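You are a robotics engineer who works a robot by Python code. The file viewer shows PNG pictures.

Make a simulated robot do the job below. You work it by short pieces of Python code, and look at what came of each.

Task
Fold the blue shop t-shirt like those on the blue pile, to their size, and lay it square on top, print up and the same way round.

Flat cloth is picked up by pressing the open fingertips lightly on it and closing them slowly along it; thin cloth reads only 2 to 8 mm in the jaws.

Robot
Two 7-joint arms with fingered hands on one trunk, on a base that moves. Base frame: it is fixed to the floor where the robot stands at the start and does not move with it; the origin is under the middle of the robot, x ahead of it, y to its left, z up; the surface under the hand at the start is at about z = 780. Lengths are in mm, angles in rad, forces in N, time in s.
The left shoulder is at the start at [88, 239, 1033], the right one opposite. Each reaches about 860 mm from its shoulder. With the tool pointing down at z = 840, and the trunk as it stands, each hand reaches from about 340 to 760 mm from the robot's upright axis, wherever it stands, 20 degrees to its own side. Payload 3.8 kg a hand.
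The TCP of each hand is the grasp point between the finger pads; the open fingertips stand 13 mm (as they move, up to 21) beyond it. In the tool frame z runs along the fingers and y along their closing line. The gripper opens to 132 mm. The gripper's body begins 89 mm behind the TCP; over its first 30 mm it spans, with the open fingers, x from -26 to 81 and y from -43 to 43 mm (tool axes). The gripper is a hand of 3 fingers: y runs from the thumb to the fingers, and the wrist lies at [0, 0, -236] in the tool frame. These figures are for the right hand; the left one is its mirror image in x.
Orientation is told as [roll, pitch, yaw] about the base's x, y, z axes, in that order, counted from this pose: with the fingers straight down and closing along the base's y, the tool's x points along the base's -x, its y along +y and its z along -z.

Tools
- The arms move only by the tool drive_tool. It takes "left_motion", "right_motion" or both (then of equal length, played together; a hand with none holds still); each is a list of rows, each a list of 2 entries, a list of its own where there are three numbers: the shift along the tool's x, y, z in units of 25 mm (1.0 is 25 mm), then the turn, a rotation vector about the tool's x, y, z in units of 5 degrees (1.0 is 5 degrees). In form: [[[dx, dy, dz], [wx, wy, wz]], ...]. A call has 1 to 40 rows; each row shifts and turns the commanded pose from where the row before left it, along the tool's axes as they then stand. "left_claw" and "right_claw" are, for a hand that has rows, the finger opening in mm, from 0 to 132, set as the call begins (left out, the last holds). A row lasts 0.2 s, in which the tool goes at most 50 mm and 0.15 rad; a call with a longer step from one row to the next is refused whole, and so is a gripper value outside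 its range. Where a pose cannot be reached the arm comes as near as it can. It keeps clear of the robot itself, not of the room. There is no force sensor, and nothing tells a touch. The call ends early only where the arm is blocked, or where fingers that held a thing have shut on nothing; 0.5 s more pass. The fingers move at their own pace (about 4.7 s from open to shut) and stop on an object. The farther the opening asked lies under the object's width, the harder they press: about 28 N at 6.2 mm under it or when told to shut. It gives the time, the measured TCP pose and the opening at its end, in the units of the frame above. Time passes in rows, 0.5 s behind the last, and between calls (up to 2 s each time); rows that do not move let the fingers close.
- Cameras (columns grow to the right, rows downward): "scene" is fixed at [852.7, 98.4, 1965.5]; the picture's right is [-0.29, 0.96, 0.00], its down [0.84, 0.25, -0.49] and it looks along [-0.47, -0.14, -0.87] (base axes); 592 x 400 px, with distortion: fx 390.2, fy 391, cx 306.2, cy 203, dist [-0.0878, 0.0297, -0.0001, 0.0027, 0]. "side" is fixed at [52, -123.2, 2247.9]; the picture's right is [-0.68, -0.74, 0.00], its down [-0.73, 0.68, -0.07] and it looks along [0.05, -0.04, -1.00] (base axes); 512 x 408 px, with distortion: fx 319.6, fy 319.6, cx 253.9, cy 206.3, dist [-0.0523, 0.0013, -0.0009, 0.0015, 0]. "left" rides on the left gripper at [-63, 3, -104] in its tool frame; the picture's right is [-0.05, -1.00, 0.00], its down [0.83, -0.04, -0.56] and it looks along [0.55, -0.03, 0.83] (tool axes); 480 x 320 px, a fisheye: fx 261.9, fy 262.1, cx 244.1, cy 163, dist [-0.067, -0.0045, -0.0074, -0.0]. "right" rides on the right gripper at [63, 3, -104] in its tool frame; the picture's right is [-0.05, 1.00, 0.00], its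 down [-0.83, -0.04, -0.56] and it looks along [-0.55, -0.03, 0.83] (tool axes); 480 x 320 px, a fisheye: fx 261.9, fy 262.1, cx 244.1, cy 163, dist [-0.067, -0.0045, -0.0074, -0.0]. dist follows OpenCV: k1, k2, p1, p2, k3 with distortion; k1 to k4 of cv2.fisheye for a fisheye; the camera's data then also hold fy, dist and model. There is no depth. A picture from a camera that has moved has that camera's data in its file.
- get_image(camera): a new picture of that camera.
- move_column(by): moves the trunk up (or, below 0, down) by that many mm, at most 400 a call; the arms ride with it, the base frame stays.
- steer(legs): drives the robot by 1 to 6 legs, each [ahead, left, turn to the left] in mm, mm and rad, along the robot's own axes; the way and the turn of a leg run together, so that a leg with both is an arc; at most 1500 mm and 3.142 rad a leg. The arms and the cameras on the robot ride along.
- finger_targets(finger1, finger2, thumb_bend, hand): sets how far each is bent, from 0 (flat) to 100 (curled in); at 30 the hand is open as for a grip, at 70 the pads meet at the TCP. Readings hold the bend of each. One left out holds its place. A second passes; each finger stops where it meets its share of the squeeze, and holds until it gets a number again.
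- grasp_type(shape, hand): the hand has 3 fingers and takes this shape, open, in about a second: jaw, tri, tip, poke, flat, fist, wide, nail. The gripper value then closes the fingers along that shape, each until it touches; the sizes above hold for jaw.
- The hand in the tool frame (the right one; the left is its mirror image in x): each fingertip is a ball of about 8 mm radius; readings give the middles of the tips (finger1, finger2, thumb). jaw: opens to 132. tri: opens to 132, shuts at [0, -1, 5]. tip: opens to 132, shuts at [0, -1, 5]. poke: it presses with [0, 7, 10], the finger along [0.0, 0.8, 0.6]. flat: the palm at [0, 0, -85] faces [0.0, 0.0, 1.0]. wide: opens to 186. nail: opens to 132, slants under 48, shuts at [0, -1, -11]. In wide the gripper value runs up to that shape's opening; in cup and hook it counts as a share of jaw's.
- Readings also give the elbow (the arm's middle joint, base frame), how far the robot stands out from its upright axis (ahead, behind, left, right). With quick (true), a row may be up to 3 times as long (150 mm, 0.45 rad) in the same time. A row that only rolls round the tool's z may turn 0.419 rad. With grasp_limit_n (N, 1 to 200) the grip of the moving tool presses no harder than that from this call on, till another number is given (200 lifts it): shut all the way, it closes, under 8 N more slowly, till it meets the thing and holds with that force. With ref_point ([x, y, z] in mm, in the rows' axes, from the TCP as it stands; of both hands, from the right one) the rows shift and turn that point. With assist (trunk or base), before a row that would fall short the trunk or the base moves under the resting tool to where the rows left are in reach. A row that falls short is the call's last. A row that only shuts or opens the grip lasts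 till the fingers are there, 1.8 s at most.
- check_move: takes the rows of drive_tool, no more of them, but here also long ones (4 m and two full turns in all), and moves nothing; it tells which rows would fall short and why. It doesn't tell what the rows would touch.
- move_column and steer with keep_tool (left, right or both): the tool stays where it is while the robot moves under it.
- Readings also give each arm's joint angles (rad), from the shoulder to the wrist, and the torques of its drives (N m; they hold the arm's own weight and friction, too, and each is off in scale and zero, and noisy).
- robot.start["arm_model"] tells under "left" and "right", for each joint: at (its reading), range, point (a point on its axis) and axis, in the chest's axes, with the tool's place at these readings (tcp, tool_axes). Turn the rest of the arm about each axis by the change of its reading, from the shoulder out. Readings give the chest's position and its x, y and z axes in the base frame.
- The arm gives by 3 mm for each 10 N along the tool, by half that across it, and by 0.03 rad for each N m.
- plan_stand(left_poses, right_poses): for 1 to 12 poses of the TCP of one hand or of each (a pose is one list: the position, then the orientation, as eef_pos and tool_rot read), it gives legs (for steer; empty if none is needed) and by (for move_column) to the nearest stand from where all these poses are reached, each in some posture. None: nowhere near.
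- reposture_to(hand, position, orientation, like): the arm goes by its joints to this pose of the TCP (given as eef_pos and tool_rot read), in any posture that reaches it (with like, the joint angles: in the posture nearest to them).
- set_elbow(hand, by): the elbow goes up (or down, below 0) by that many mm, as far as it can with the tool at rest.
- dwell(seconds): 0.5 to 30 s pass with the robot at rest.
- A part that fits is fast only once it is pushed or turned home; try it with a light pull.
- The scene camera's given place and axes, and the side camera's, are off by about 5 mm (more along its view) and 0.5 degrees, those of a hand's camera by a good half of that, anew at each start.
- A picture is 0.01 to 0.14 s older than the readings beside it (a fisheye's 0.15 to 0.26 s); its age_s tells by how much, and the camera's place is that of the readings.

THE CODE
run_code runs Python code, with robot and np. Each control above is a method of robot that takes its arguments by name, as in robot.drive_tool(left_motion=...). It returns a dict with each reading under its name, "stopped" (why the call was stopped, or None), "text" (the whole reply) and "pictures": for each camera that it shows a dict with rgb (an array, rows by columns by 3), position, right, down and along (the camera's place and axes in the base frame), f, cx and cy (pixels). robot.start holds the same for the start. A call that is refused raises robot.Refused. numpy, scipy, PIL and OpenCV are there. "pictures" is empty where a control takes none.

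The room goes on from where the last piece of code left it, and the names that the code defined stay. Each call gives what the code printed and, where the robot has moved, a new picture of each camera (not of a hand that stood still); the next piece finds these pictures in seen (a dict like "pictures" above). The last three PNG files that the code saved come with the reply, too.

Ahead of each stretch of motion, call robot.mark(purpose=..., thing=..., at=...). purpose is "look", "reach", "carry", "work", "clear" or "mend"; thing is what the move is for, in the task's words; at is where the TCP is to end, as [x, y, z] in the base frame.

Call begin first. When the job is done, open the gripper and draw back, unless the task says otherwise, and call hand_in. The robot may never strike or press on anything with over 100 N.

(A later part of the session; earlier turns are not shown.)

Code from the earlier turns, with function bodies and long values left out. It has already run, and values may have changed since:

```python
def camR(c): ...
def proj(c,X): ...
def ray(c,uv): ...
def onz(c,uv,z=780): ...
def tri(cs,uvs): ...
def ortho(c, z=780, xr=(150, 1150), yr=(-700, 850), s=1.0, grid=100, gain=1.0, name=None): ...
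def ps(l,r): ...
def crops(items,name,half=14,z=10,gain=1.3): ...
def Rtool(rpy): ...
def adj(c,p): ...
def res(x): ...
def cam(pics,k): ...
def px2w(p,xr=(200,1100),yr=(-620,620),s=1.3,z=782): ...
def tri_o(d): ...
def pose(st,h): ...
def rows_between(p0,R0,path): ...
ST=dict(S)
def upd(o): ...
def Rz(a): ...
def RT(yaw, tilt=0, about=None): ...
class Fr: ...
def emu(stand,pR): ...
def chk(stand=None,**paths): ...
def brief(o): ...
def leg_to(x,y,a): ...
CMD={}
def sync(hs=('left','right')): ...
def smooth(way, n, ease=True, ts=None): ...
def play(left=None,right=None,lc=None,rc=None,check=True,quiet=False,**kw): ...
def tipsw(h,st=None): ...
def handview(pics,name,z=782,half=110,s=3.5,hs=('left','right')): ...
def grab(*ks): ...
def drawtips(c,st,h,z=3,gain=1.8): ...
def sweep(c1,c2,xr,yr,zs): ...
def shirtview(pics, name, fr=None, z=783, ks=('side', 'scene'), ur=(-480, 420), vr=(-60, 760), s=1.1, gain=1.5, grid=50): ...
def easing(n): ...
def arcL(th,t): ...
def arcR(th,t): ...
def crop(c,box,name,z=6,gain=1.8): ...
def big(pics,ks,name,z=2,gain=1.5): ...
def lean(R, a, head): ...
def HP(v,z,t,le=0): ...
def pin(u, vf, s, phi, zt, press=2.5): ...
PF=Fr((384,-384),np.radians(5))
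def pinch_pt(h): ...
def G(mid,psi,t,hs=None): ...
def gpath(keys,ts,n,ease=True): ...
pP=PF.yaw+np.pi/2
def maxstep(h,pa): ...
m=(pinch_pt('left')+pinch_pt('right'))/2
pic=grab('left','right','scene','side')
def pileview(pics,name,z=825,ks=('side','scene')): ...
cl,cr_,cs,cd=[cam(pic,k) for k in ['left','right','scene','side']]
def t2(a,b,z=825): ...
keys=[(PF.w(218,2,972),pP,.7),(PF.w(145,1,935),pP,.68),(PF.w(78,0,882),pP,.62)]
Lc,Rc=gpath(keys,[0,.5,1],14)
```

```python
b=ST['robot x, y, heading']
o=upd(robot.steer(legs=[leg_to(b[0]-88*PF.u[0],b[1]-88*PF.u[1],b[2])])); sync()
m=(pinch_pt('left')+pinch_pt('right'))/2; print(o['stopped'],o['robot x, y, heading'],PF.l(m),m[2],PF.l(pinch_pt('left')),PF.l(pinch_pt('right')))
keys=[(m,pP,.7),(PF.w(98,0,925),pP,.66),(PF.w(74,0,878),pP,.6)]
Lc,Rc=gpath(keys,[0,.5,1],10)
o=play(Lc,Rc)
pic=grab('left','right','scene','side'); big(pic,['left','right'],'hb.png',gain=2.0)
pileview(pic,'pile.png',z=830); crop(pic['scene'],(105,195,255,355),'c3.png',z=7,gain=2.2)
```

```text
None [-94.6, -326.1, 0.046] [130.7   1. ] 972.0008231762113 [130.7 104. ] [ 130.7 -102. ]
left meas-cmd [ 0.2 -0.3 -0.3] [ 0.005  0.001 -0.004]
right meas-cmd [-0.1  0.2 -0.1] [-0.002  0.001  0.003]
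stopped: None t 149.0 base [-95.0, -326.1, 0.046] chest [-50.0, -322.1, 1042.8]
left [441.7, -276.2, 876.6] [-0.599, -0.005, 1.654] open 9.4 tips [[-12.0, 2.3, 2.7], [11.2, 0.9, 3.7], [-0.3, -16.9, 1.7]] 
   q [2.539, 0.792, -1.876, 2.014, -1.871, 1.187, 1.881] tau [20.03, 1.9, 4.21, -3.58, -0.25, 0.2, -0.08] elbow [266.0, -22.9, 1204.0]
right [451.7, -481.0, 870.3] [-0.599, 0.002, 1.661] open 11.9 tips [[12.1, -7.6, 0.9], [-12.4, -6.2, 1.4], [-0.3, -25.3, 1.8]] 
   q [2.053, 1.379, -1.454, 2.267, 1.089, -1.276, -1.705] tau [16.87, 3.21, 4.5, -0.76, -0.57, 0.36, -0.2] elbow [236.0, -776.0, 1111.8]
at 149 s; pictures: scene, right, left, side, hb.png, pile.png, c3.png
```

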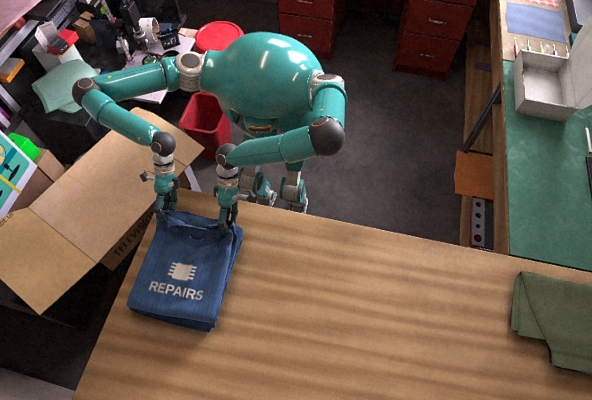

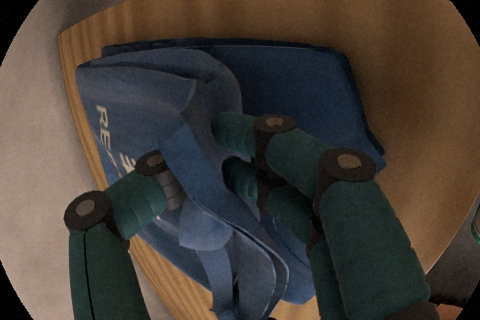

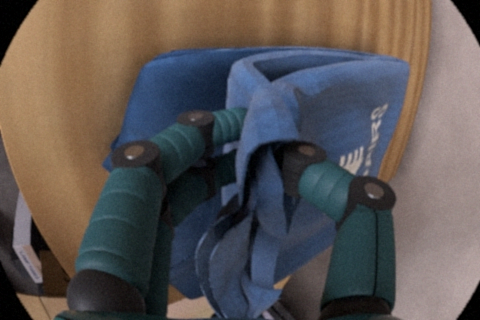

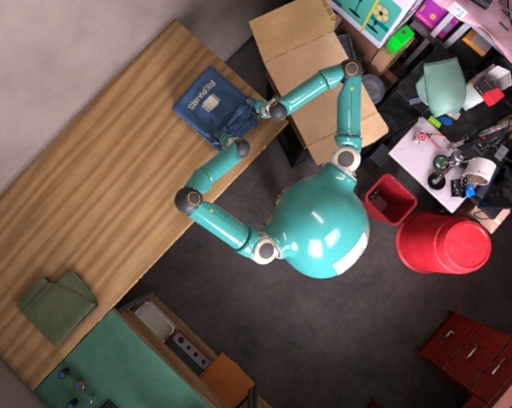

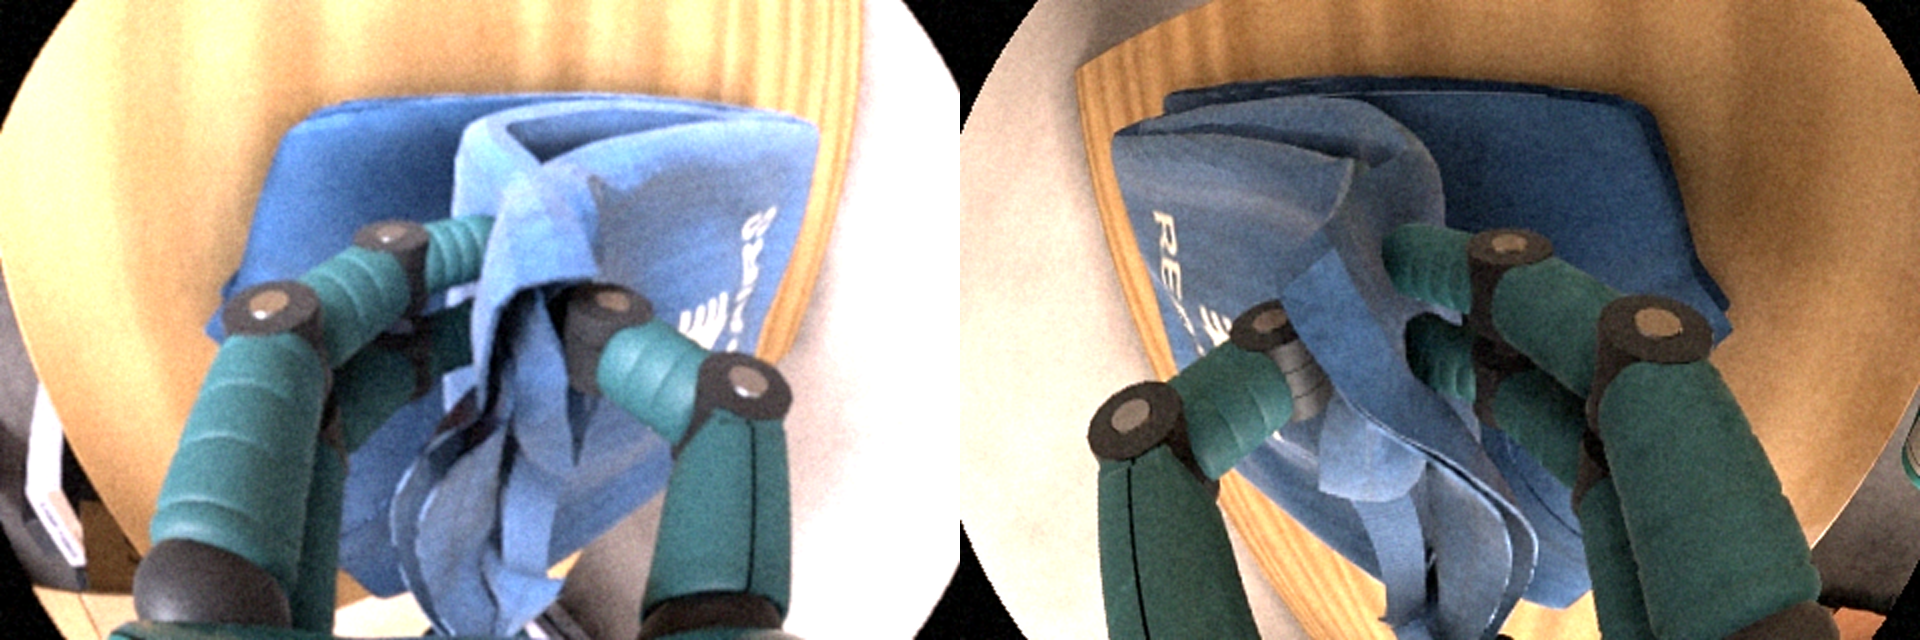

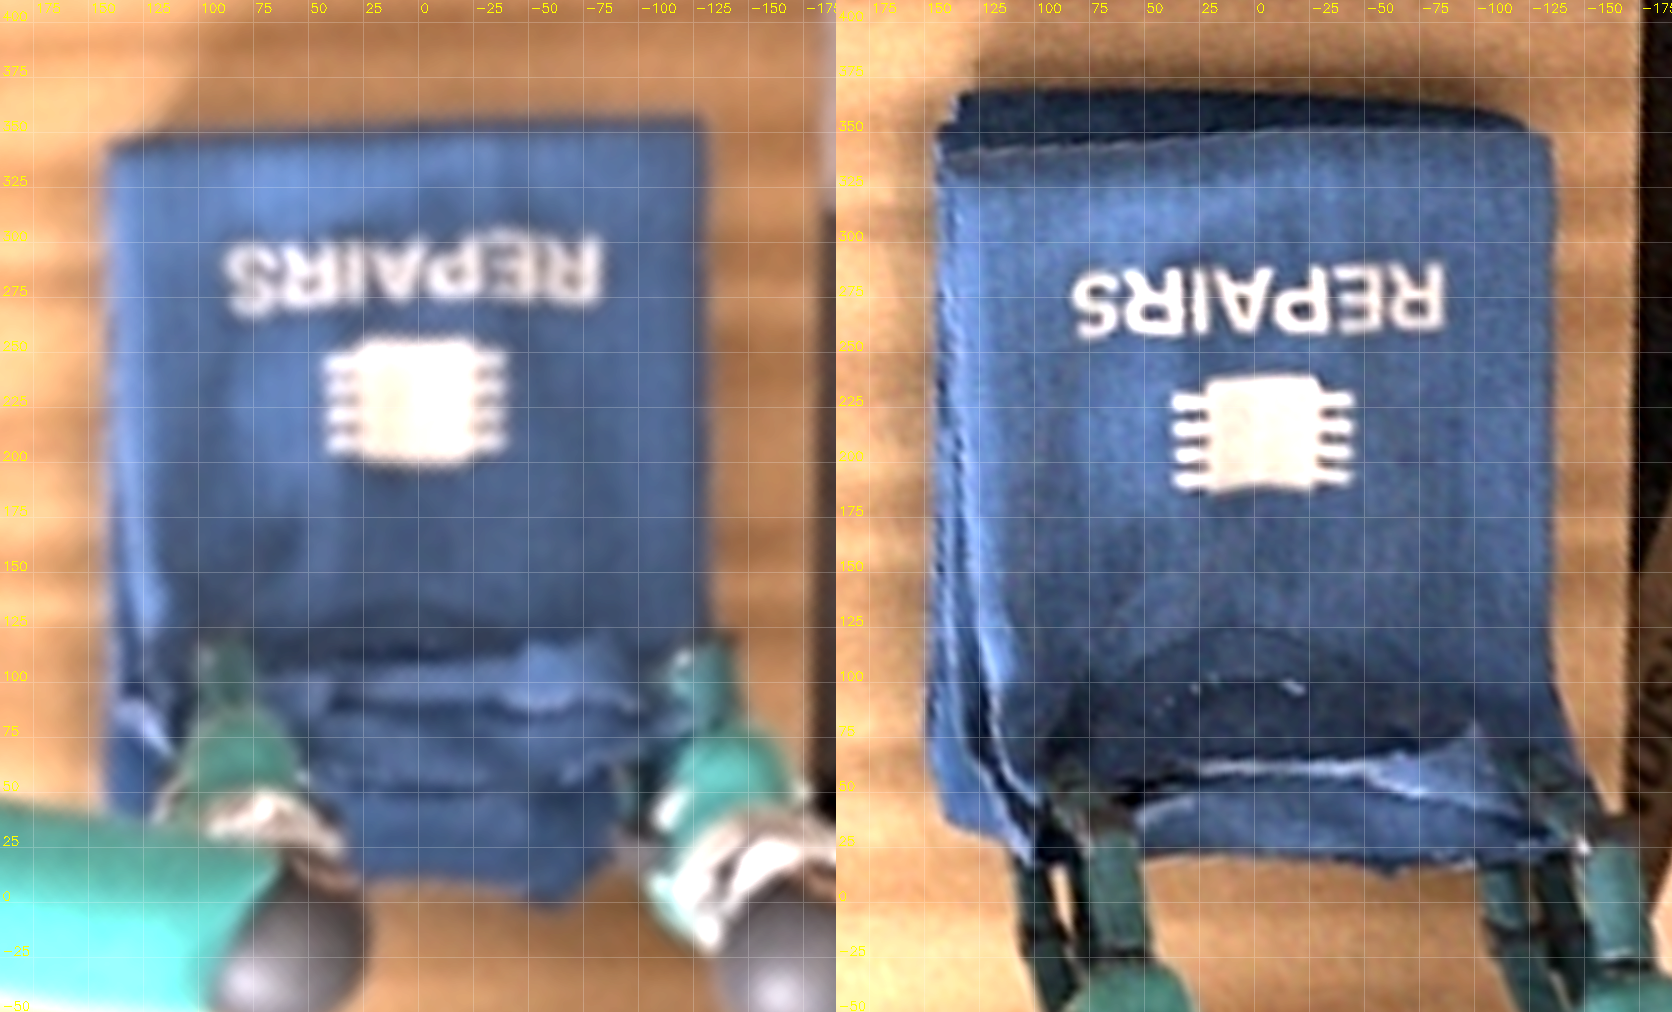

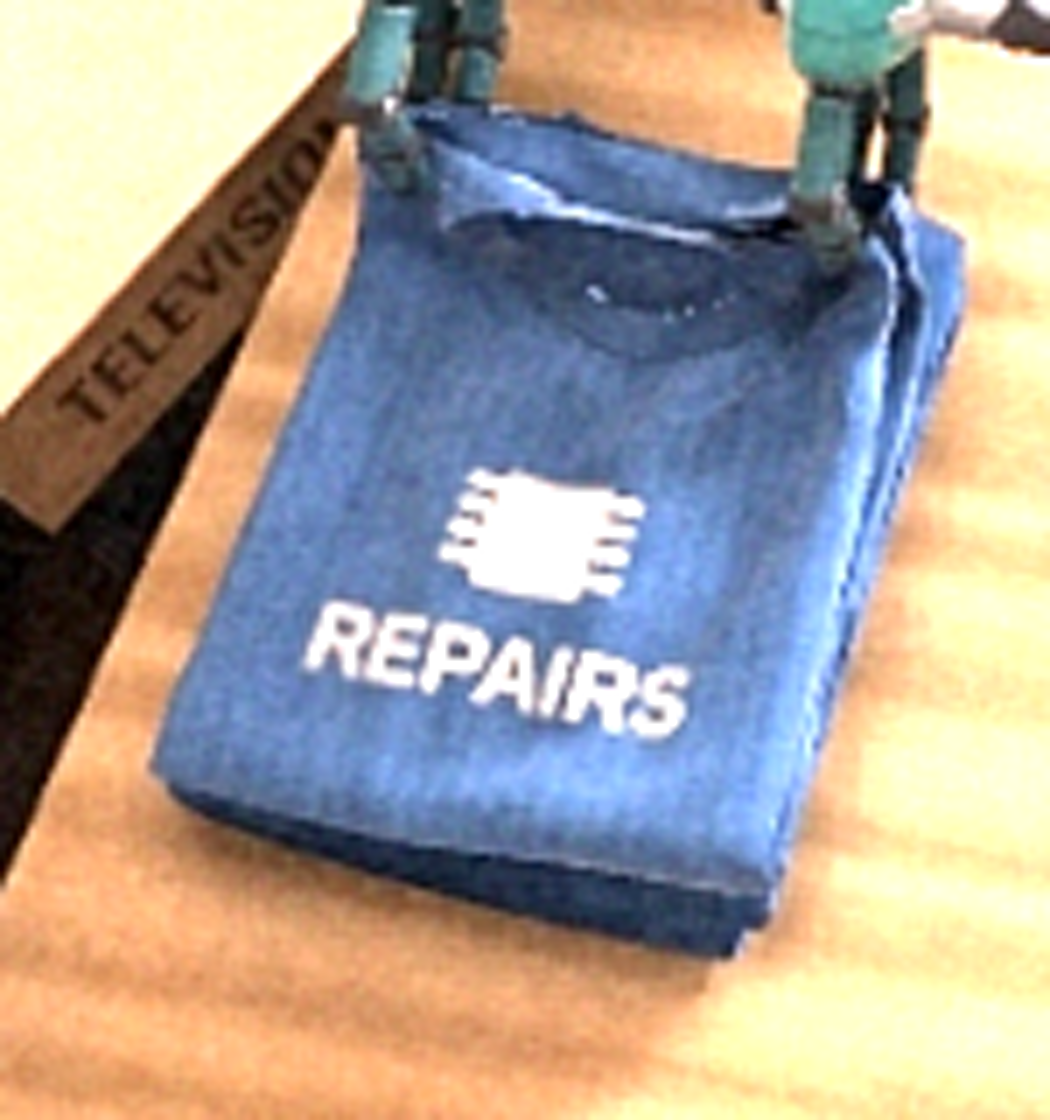

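```python
keys=[(PF.w(74,0,878),pP,.6),(PF.w(56,1,860),pP,.55),(PF.w(46,2,848),pP,.5)]
Lc,Rc=gpath(keys,[0,.55,1],8)
o=play(Lc,Rc,quiet=True)
pic=grab('left','right','scene','side'); big(pic,['left','right'],'hb.png',gain=2.0)
pileview(pic,'pile.png',z=835); crop(pic['scene'],(105,185,255,345),'c3.png',z=7,gain=2.2)
```

```text
left meas-cmd [-0.1  0.  -0. ] [-0.     0.001 -0.002]
right meas-cmd [ 0.3  0.1 -0.2] [ 0.002 -0.003  0.003]
at 152 s; pictures: scene, right, left, side, hb.png, pile.png, c3.png
```

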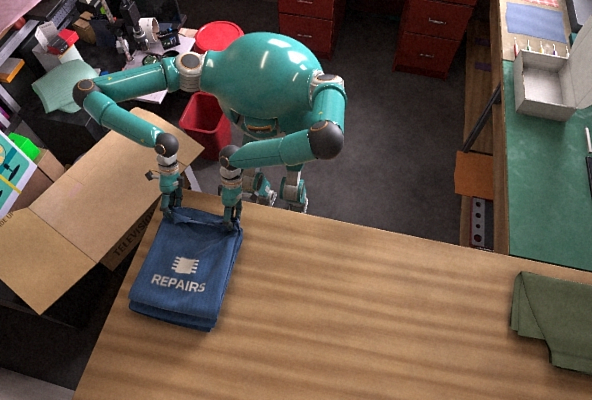

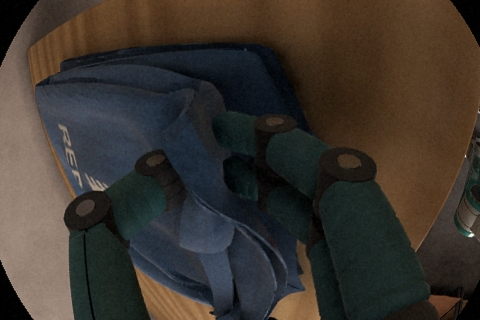

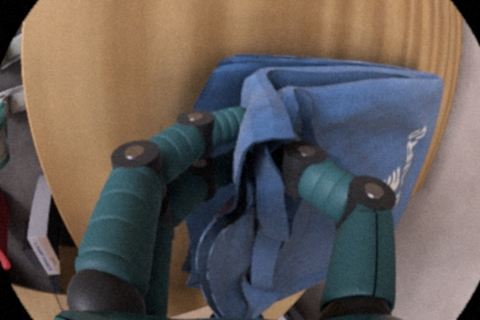

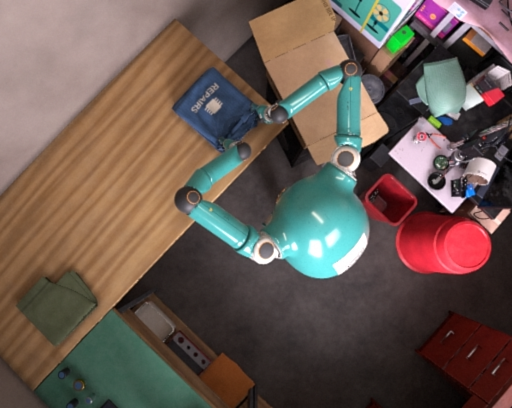

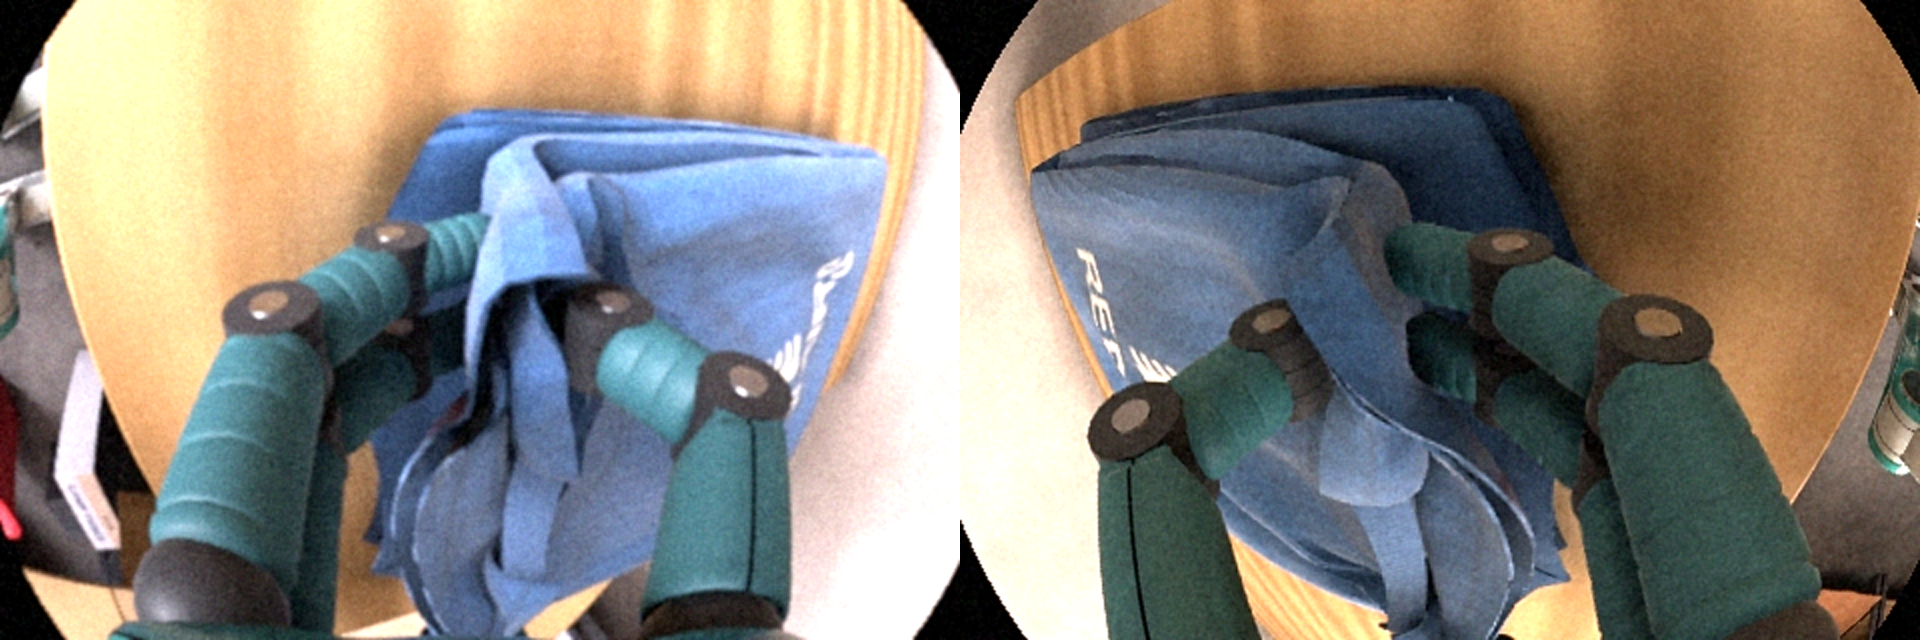

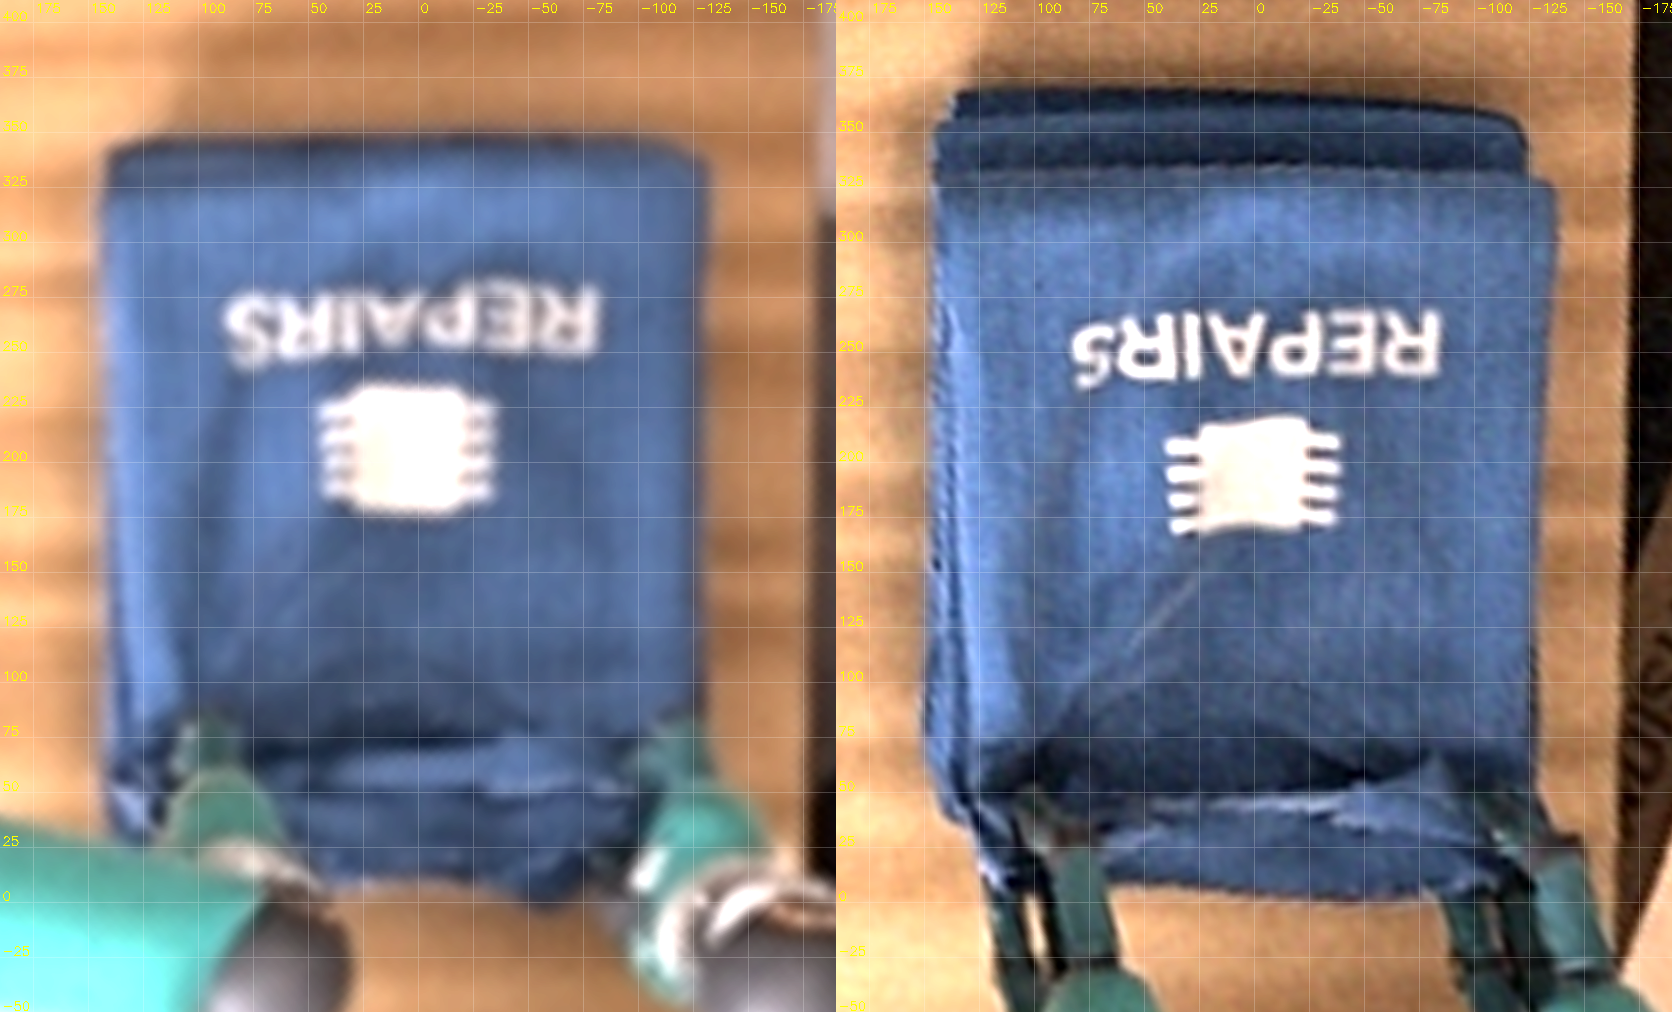

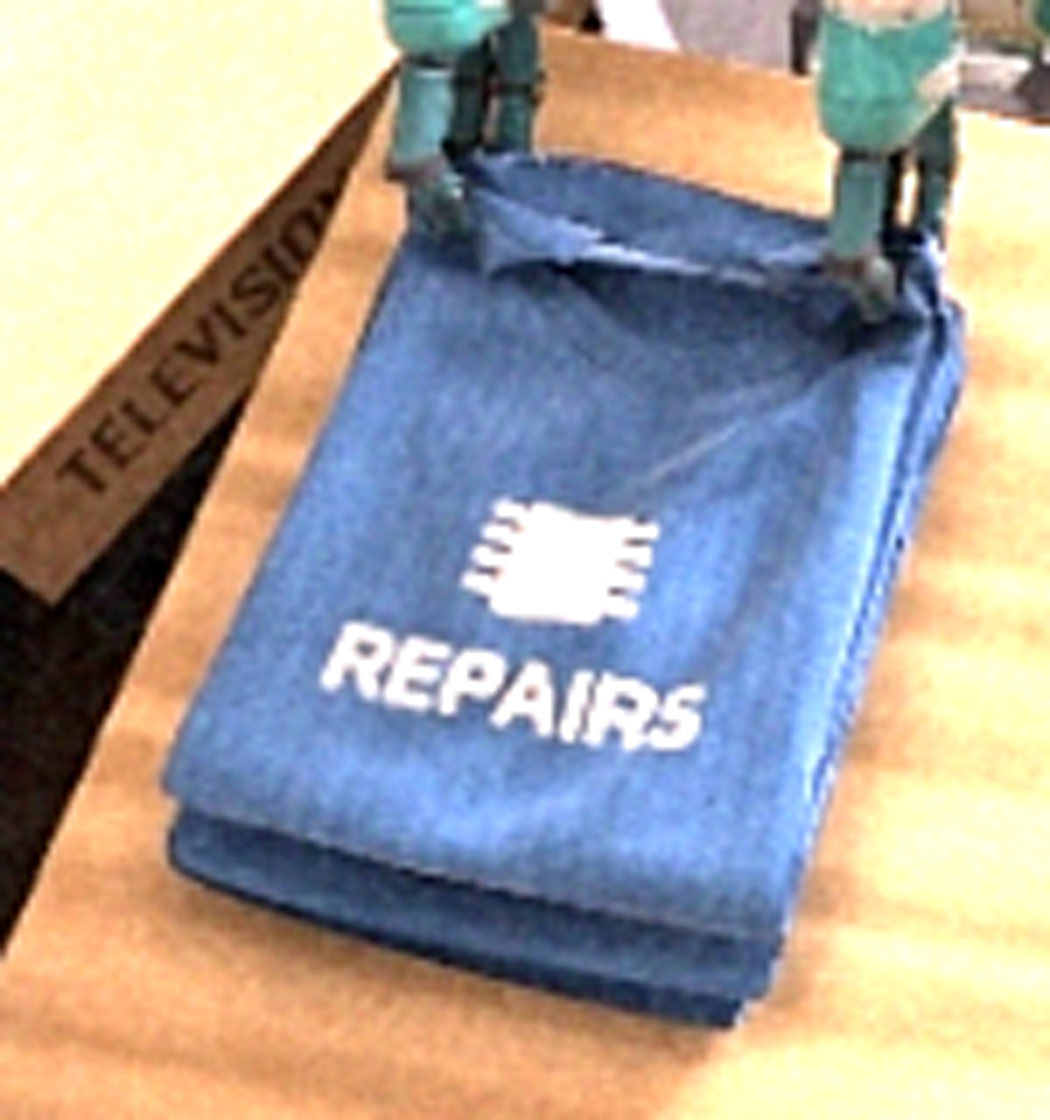

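```python
robot.mark(purpose='clear',thing='folded blue t-shirt (collar end)',at=PF.w(-50,105,900).tolist())
paths={}
for h in ['left','right']:
    u0,v0=PF.l(CMD[h][0]); z0=CMD[h][0][2]
    a=(PF.w(u0-2,v0,max(z0,845)),RT(pP,.42))
    paths[h]=smooth([CMD[h],a],6)+smooth([a,(PF.w(u0-22,v0,845),RT(pP,.22)),(PF.w(-38,v0,844),RT(pP,.12)),(PF.w(-52,v0,900),RT(pP,.1))],16,ts=[0,.28,.72,1])
o=play(paths['left'],paths['right'],lc=36,rc=36)
pic=grab('left','right','scene','side'); big(pic,['left','right'],'hb.png',gain=2.0)
pileview(pic,'pile.png',z=830); crop(pic['scene'],(105,185,255,345),'c3.png',z=7,gain=2.2)
```

```text
left meas-cmd [-0.2 -0.3  0.2] [-0.004 -0.003 -0.   ]
right meas-cmd [ 0.  -0.6 -0.4] [-0.003 -0.003  0.004]
stopped: None t 156.3 base [-95.0, -326.1, 0.046] chest [-49.7, -322.4, 1041.7]
left [322.9, -284.5, 900.2] [-0.103, 0.004, 1.658] open 36.4 tips [[-11.3, 26.7, 4.9], [11.2, 26.0, 4.6], [0.8, -26.4, 4.0]] 
   q [2.553, 0.878, -1.691, 2.023, -1.248, 1.269, 1.628] tau [17.79, 1.3, 4.33, -3.84, -0.08, 0.01, -0.09] elbow [254.1, 0.2, 1212.1]
right [341.0, -489.4, 899.6] [-0.103, 0.003, 1.662] open 37.1 tips [[12.0, 26.1, 5.1], [-12.4, 26.4, 5.9], [0.2, -27.0, 3.3]] 
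   q [2.206, 1.41, -1.393, 2.236, 1.778, -1.487, -1.869] tau [16.75, 2.33, 4.37, -0.8, -0.14, 0.32, -0.22] elbow [225.2, -774.9, 1143.0]
at 156 s; pictures: scene, right, left, side, hb.png, pile.png, c3.png
```

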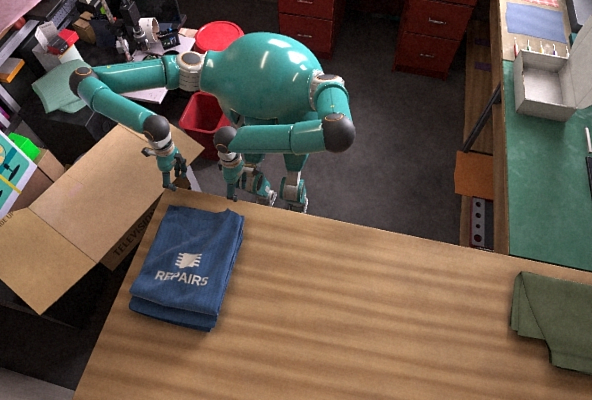

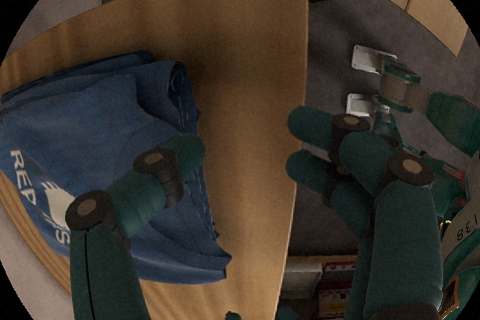

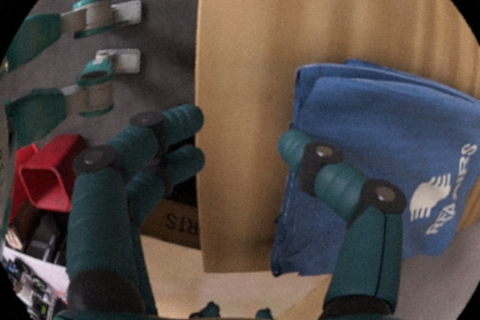

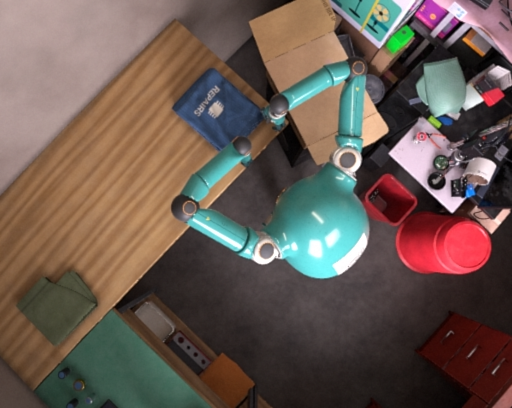

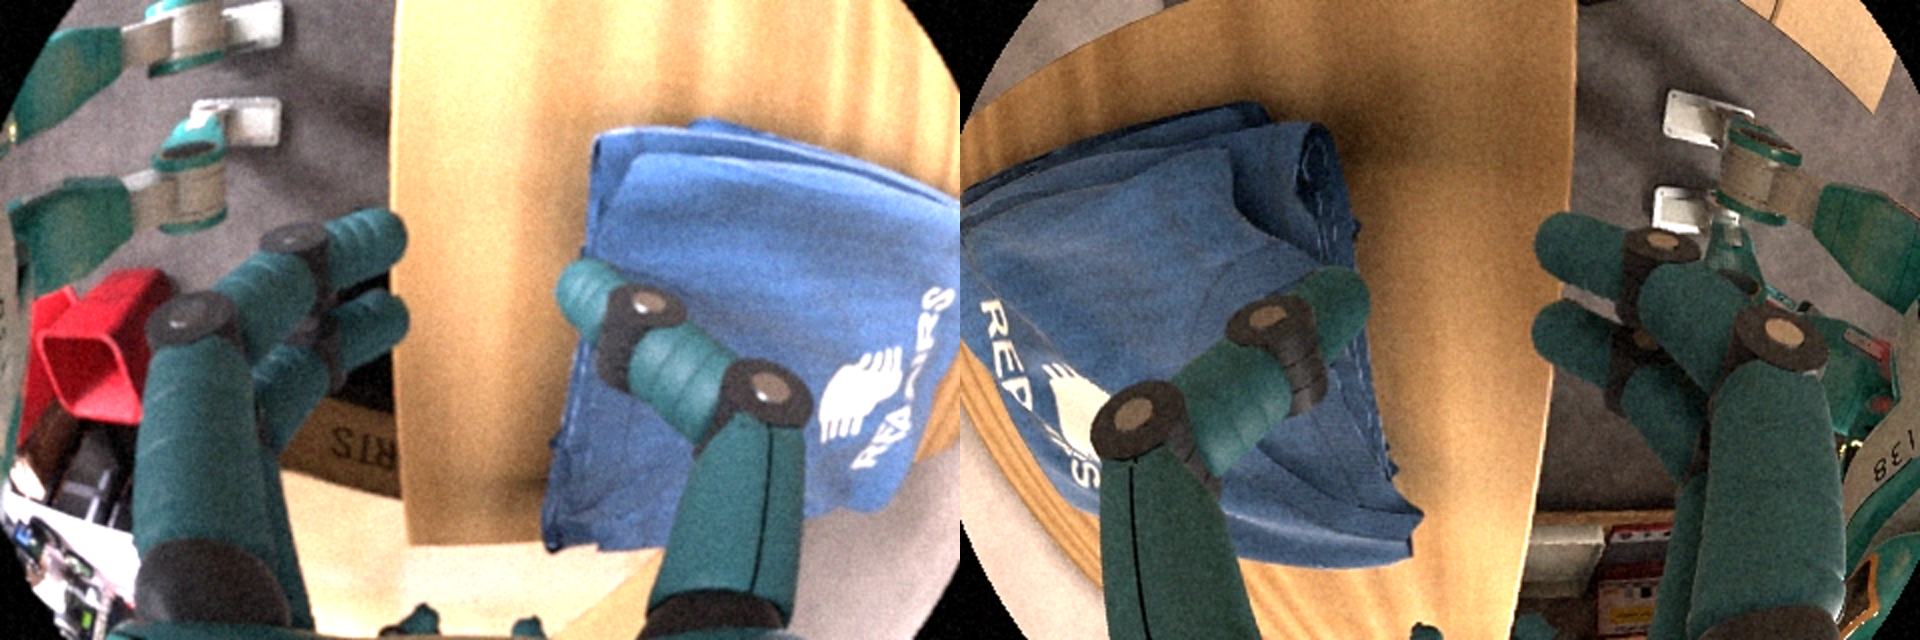

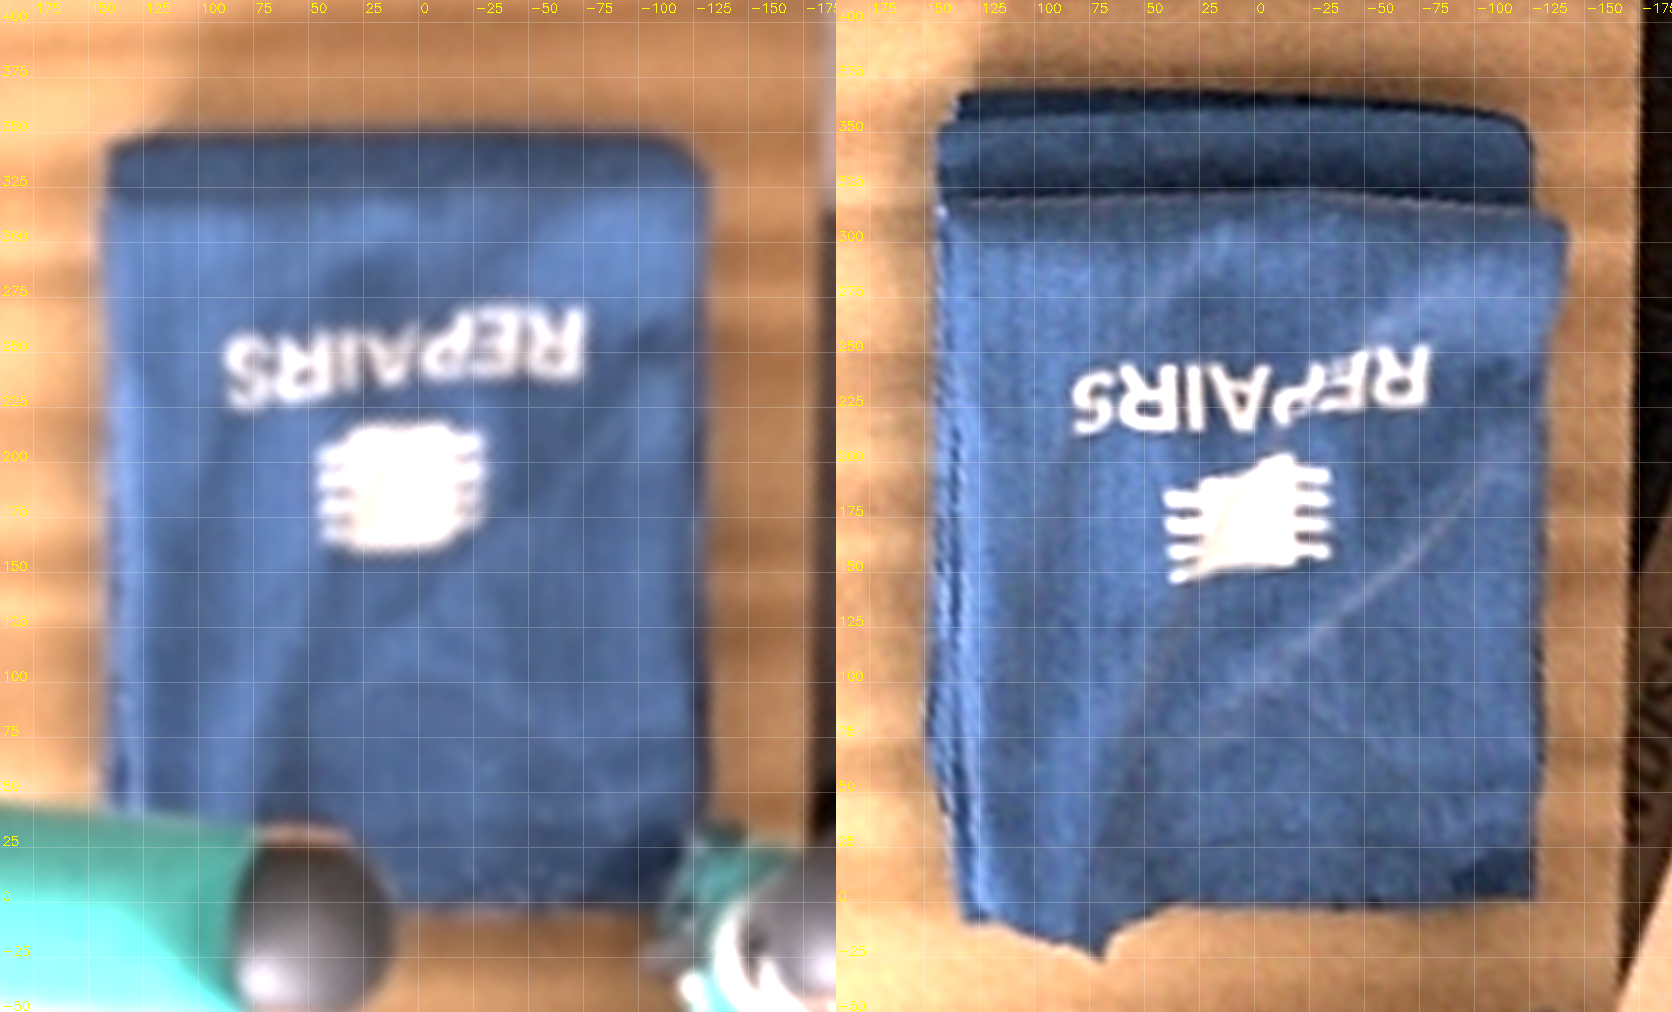

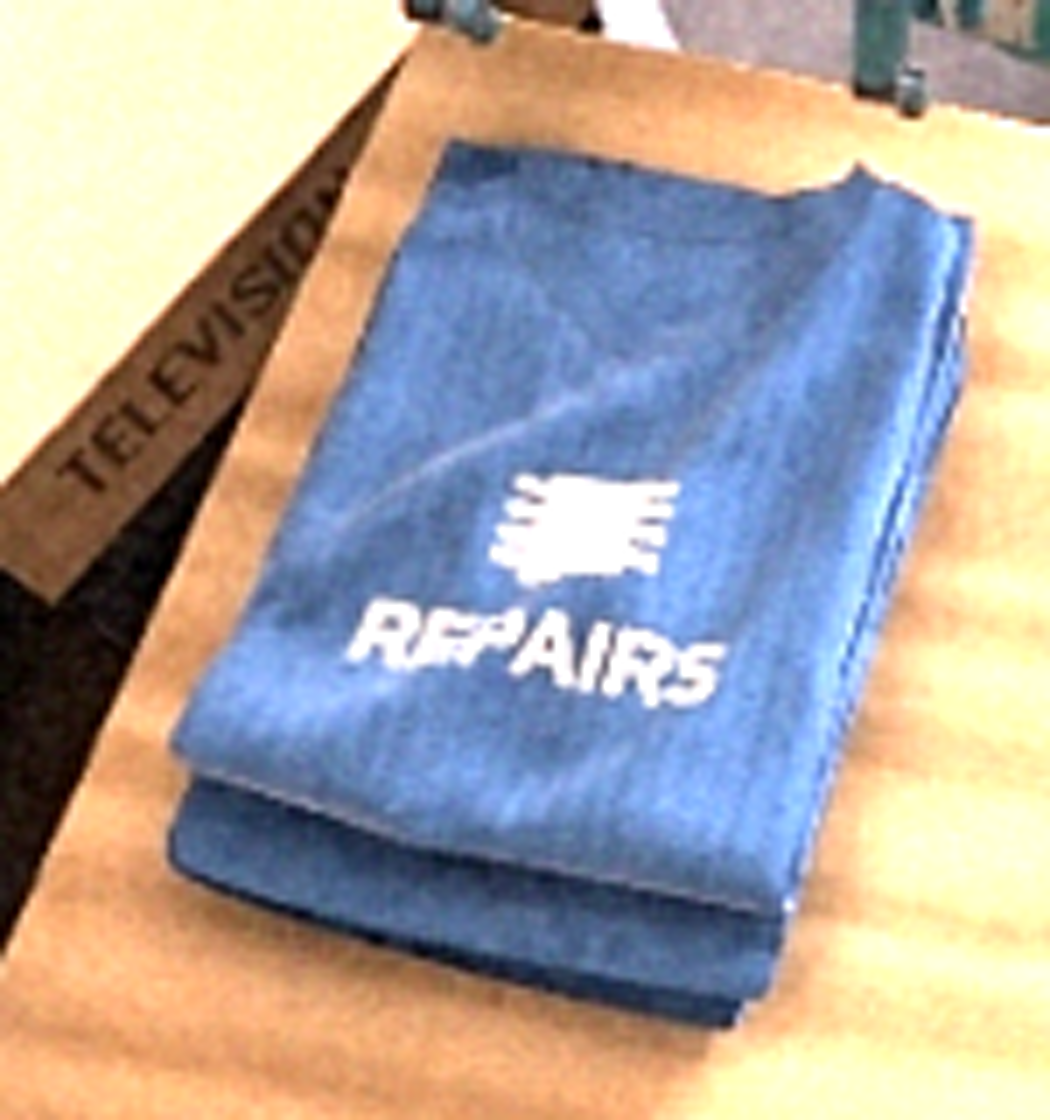

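```python
pic=grab('left','right','scene','side'); PL=dict(pic)
shirtview(pic,'sv.png',fr=PF,ks=('left','right'),ur=(-60,200),vr=(-160,160),s=2.9,z=830,gain=2.3,grid=25)
crop(pic['right'],(0,30,260,300),'c1.png',z=5,gain=3.0)
crop(pic['left'],(250,40,480,300),'c2.png',z=5,gain=2.0)
```

```text
at 156 s; pictures: sv.png, c1.png, c2.png
```

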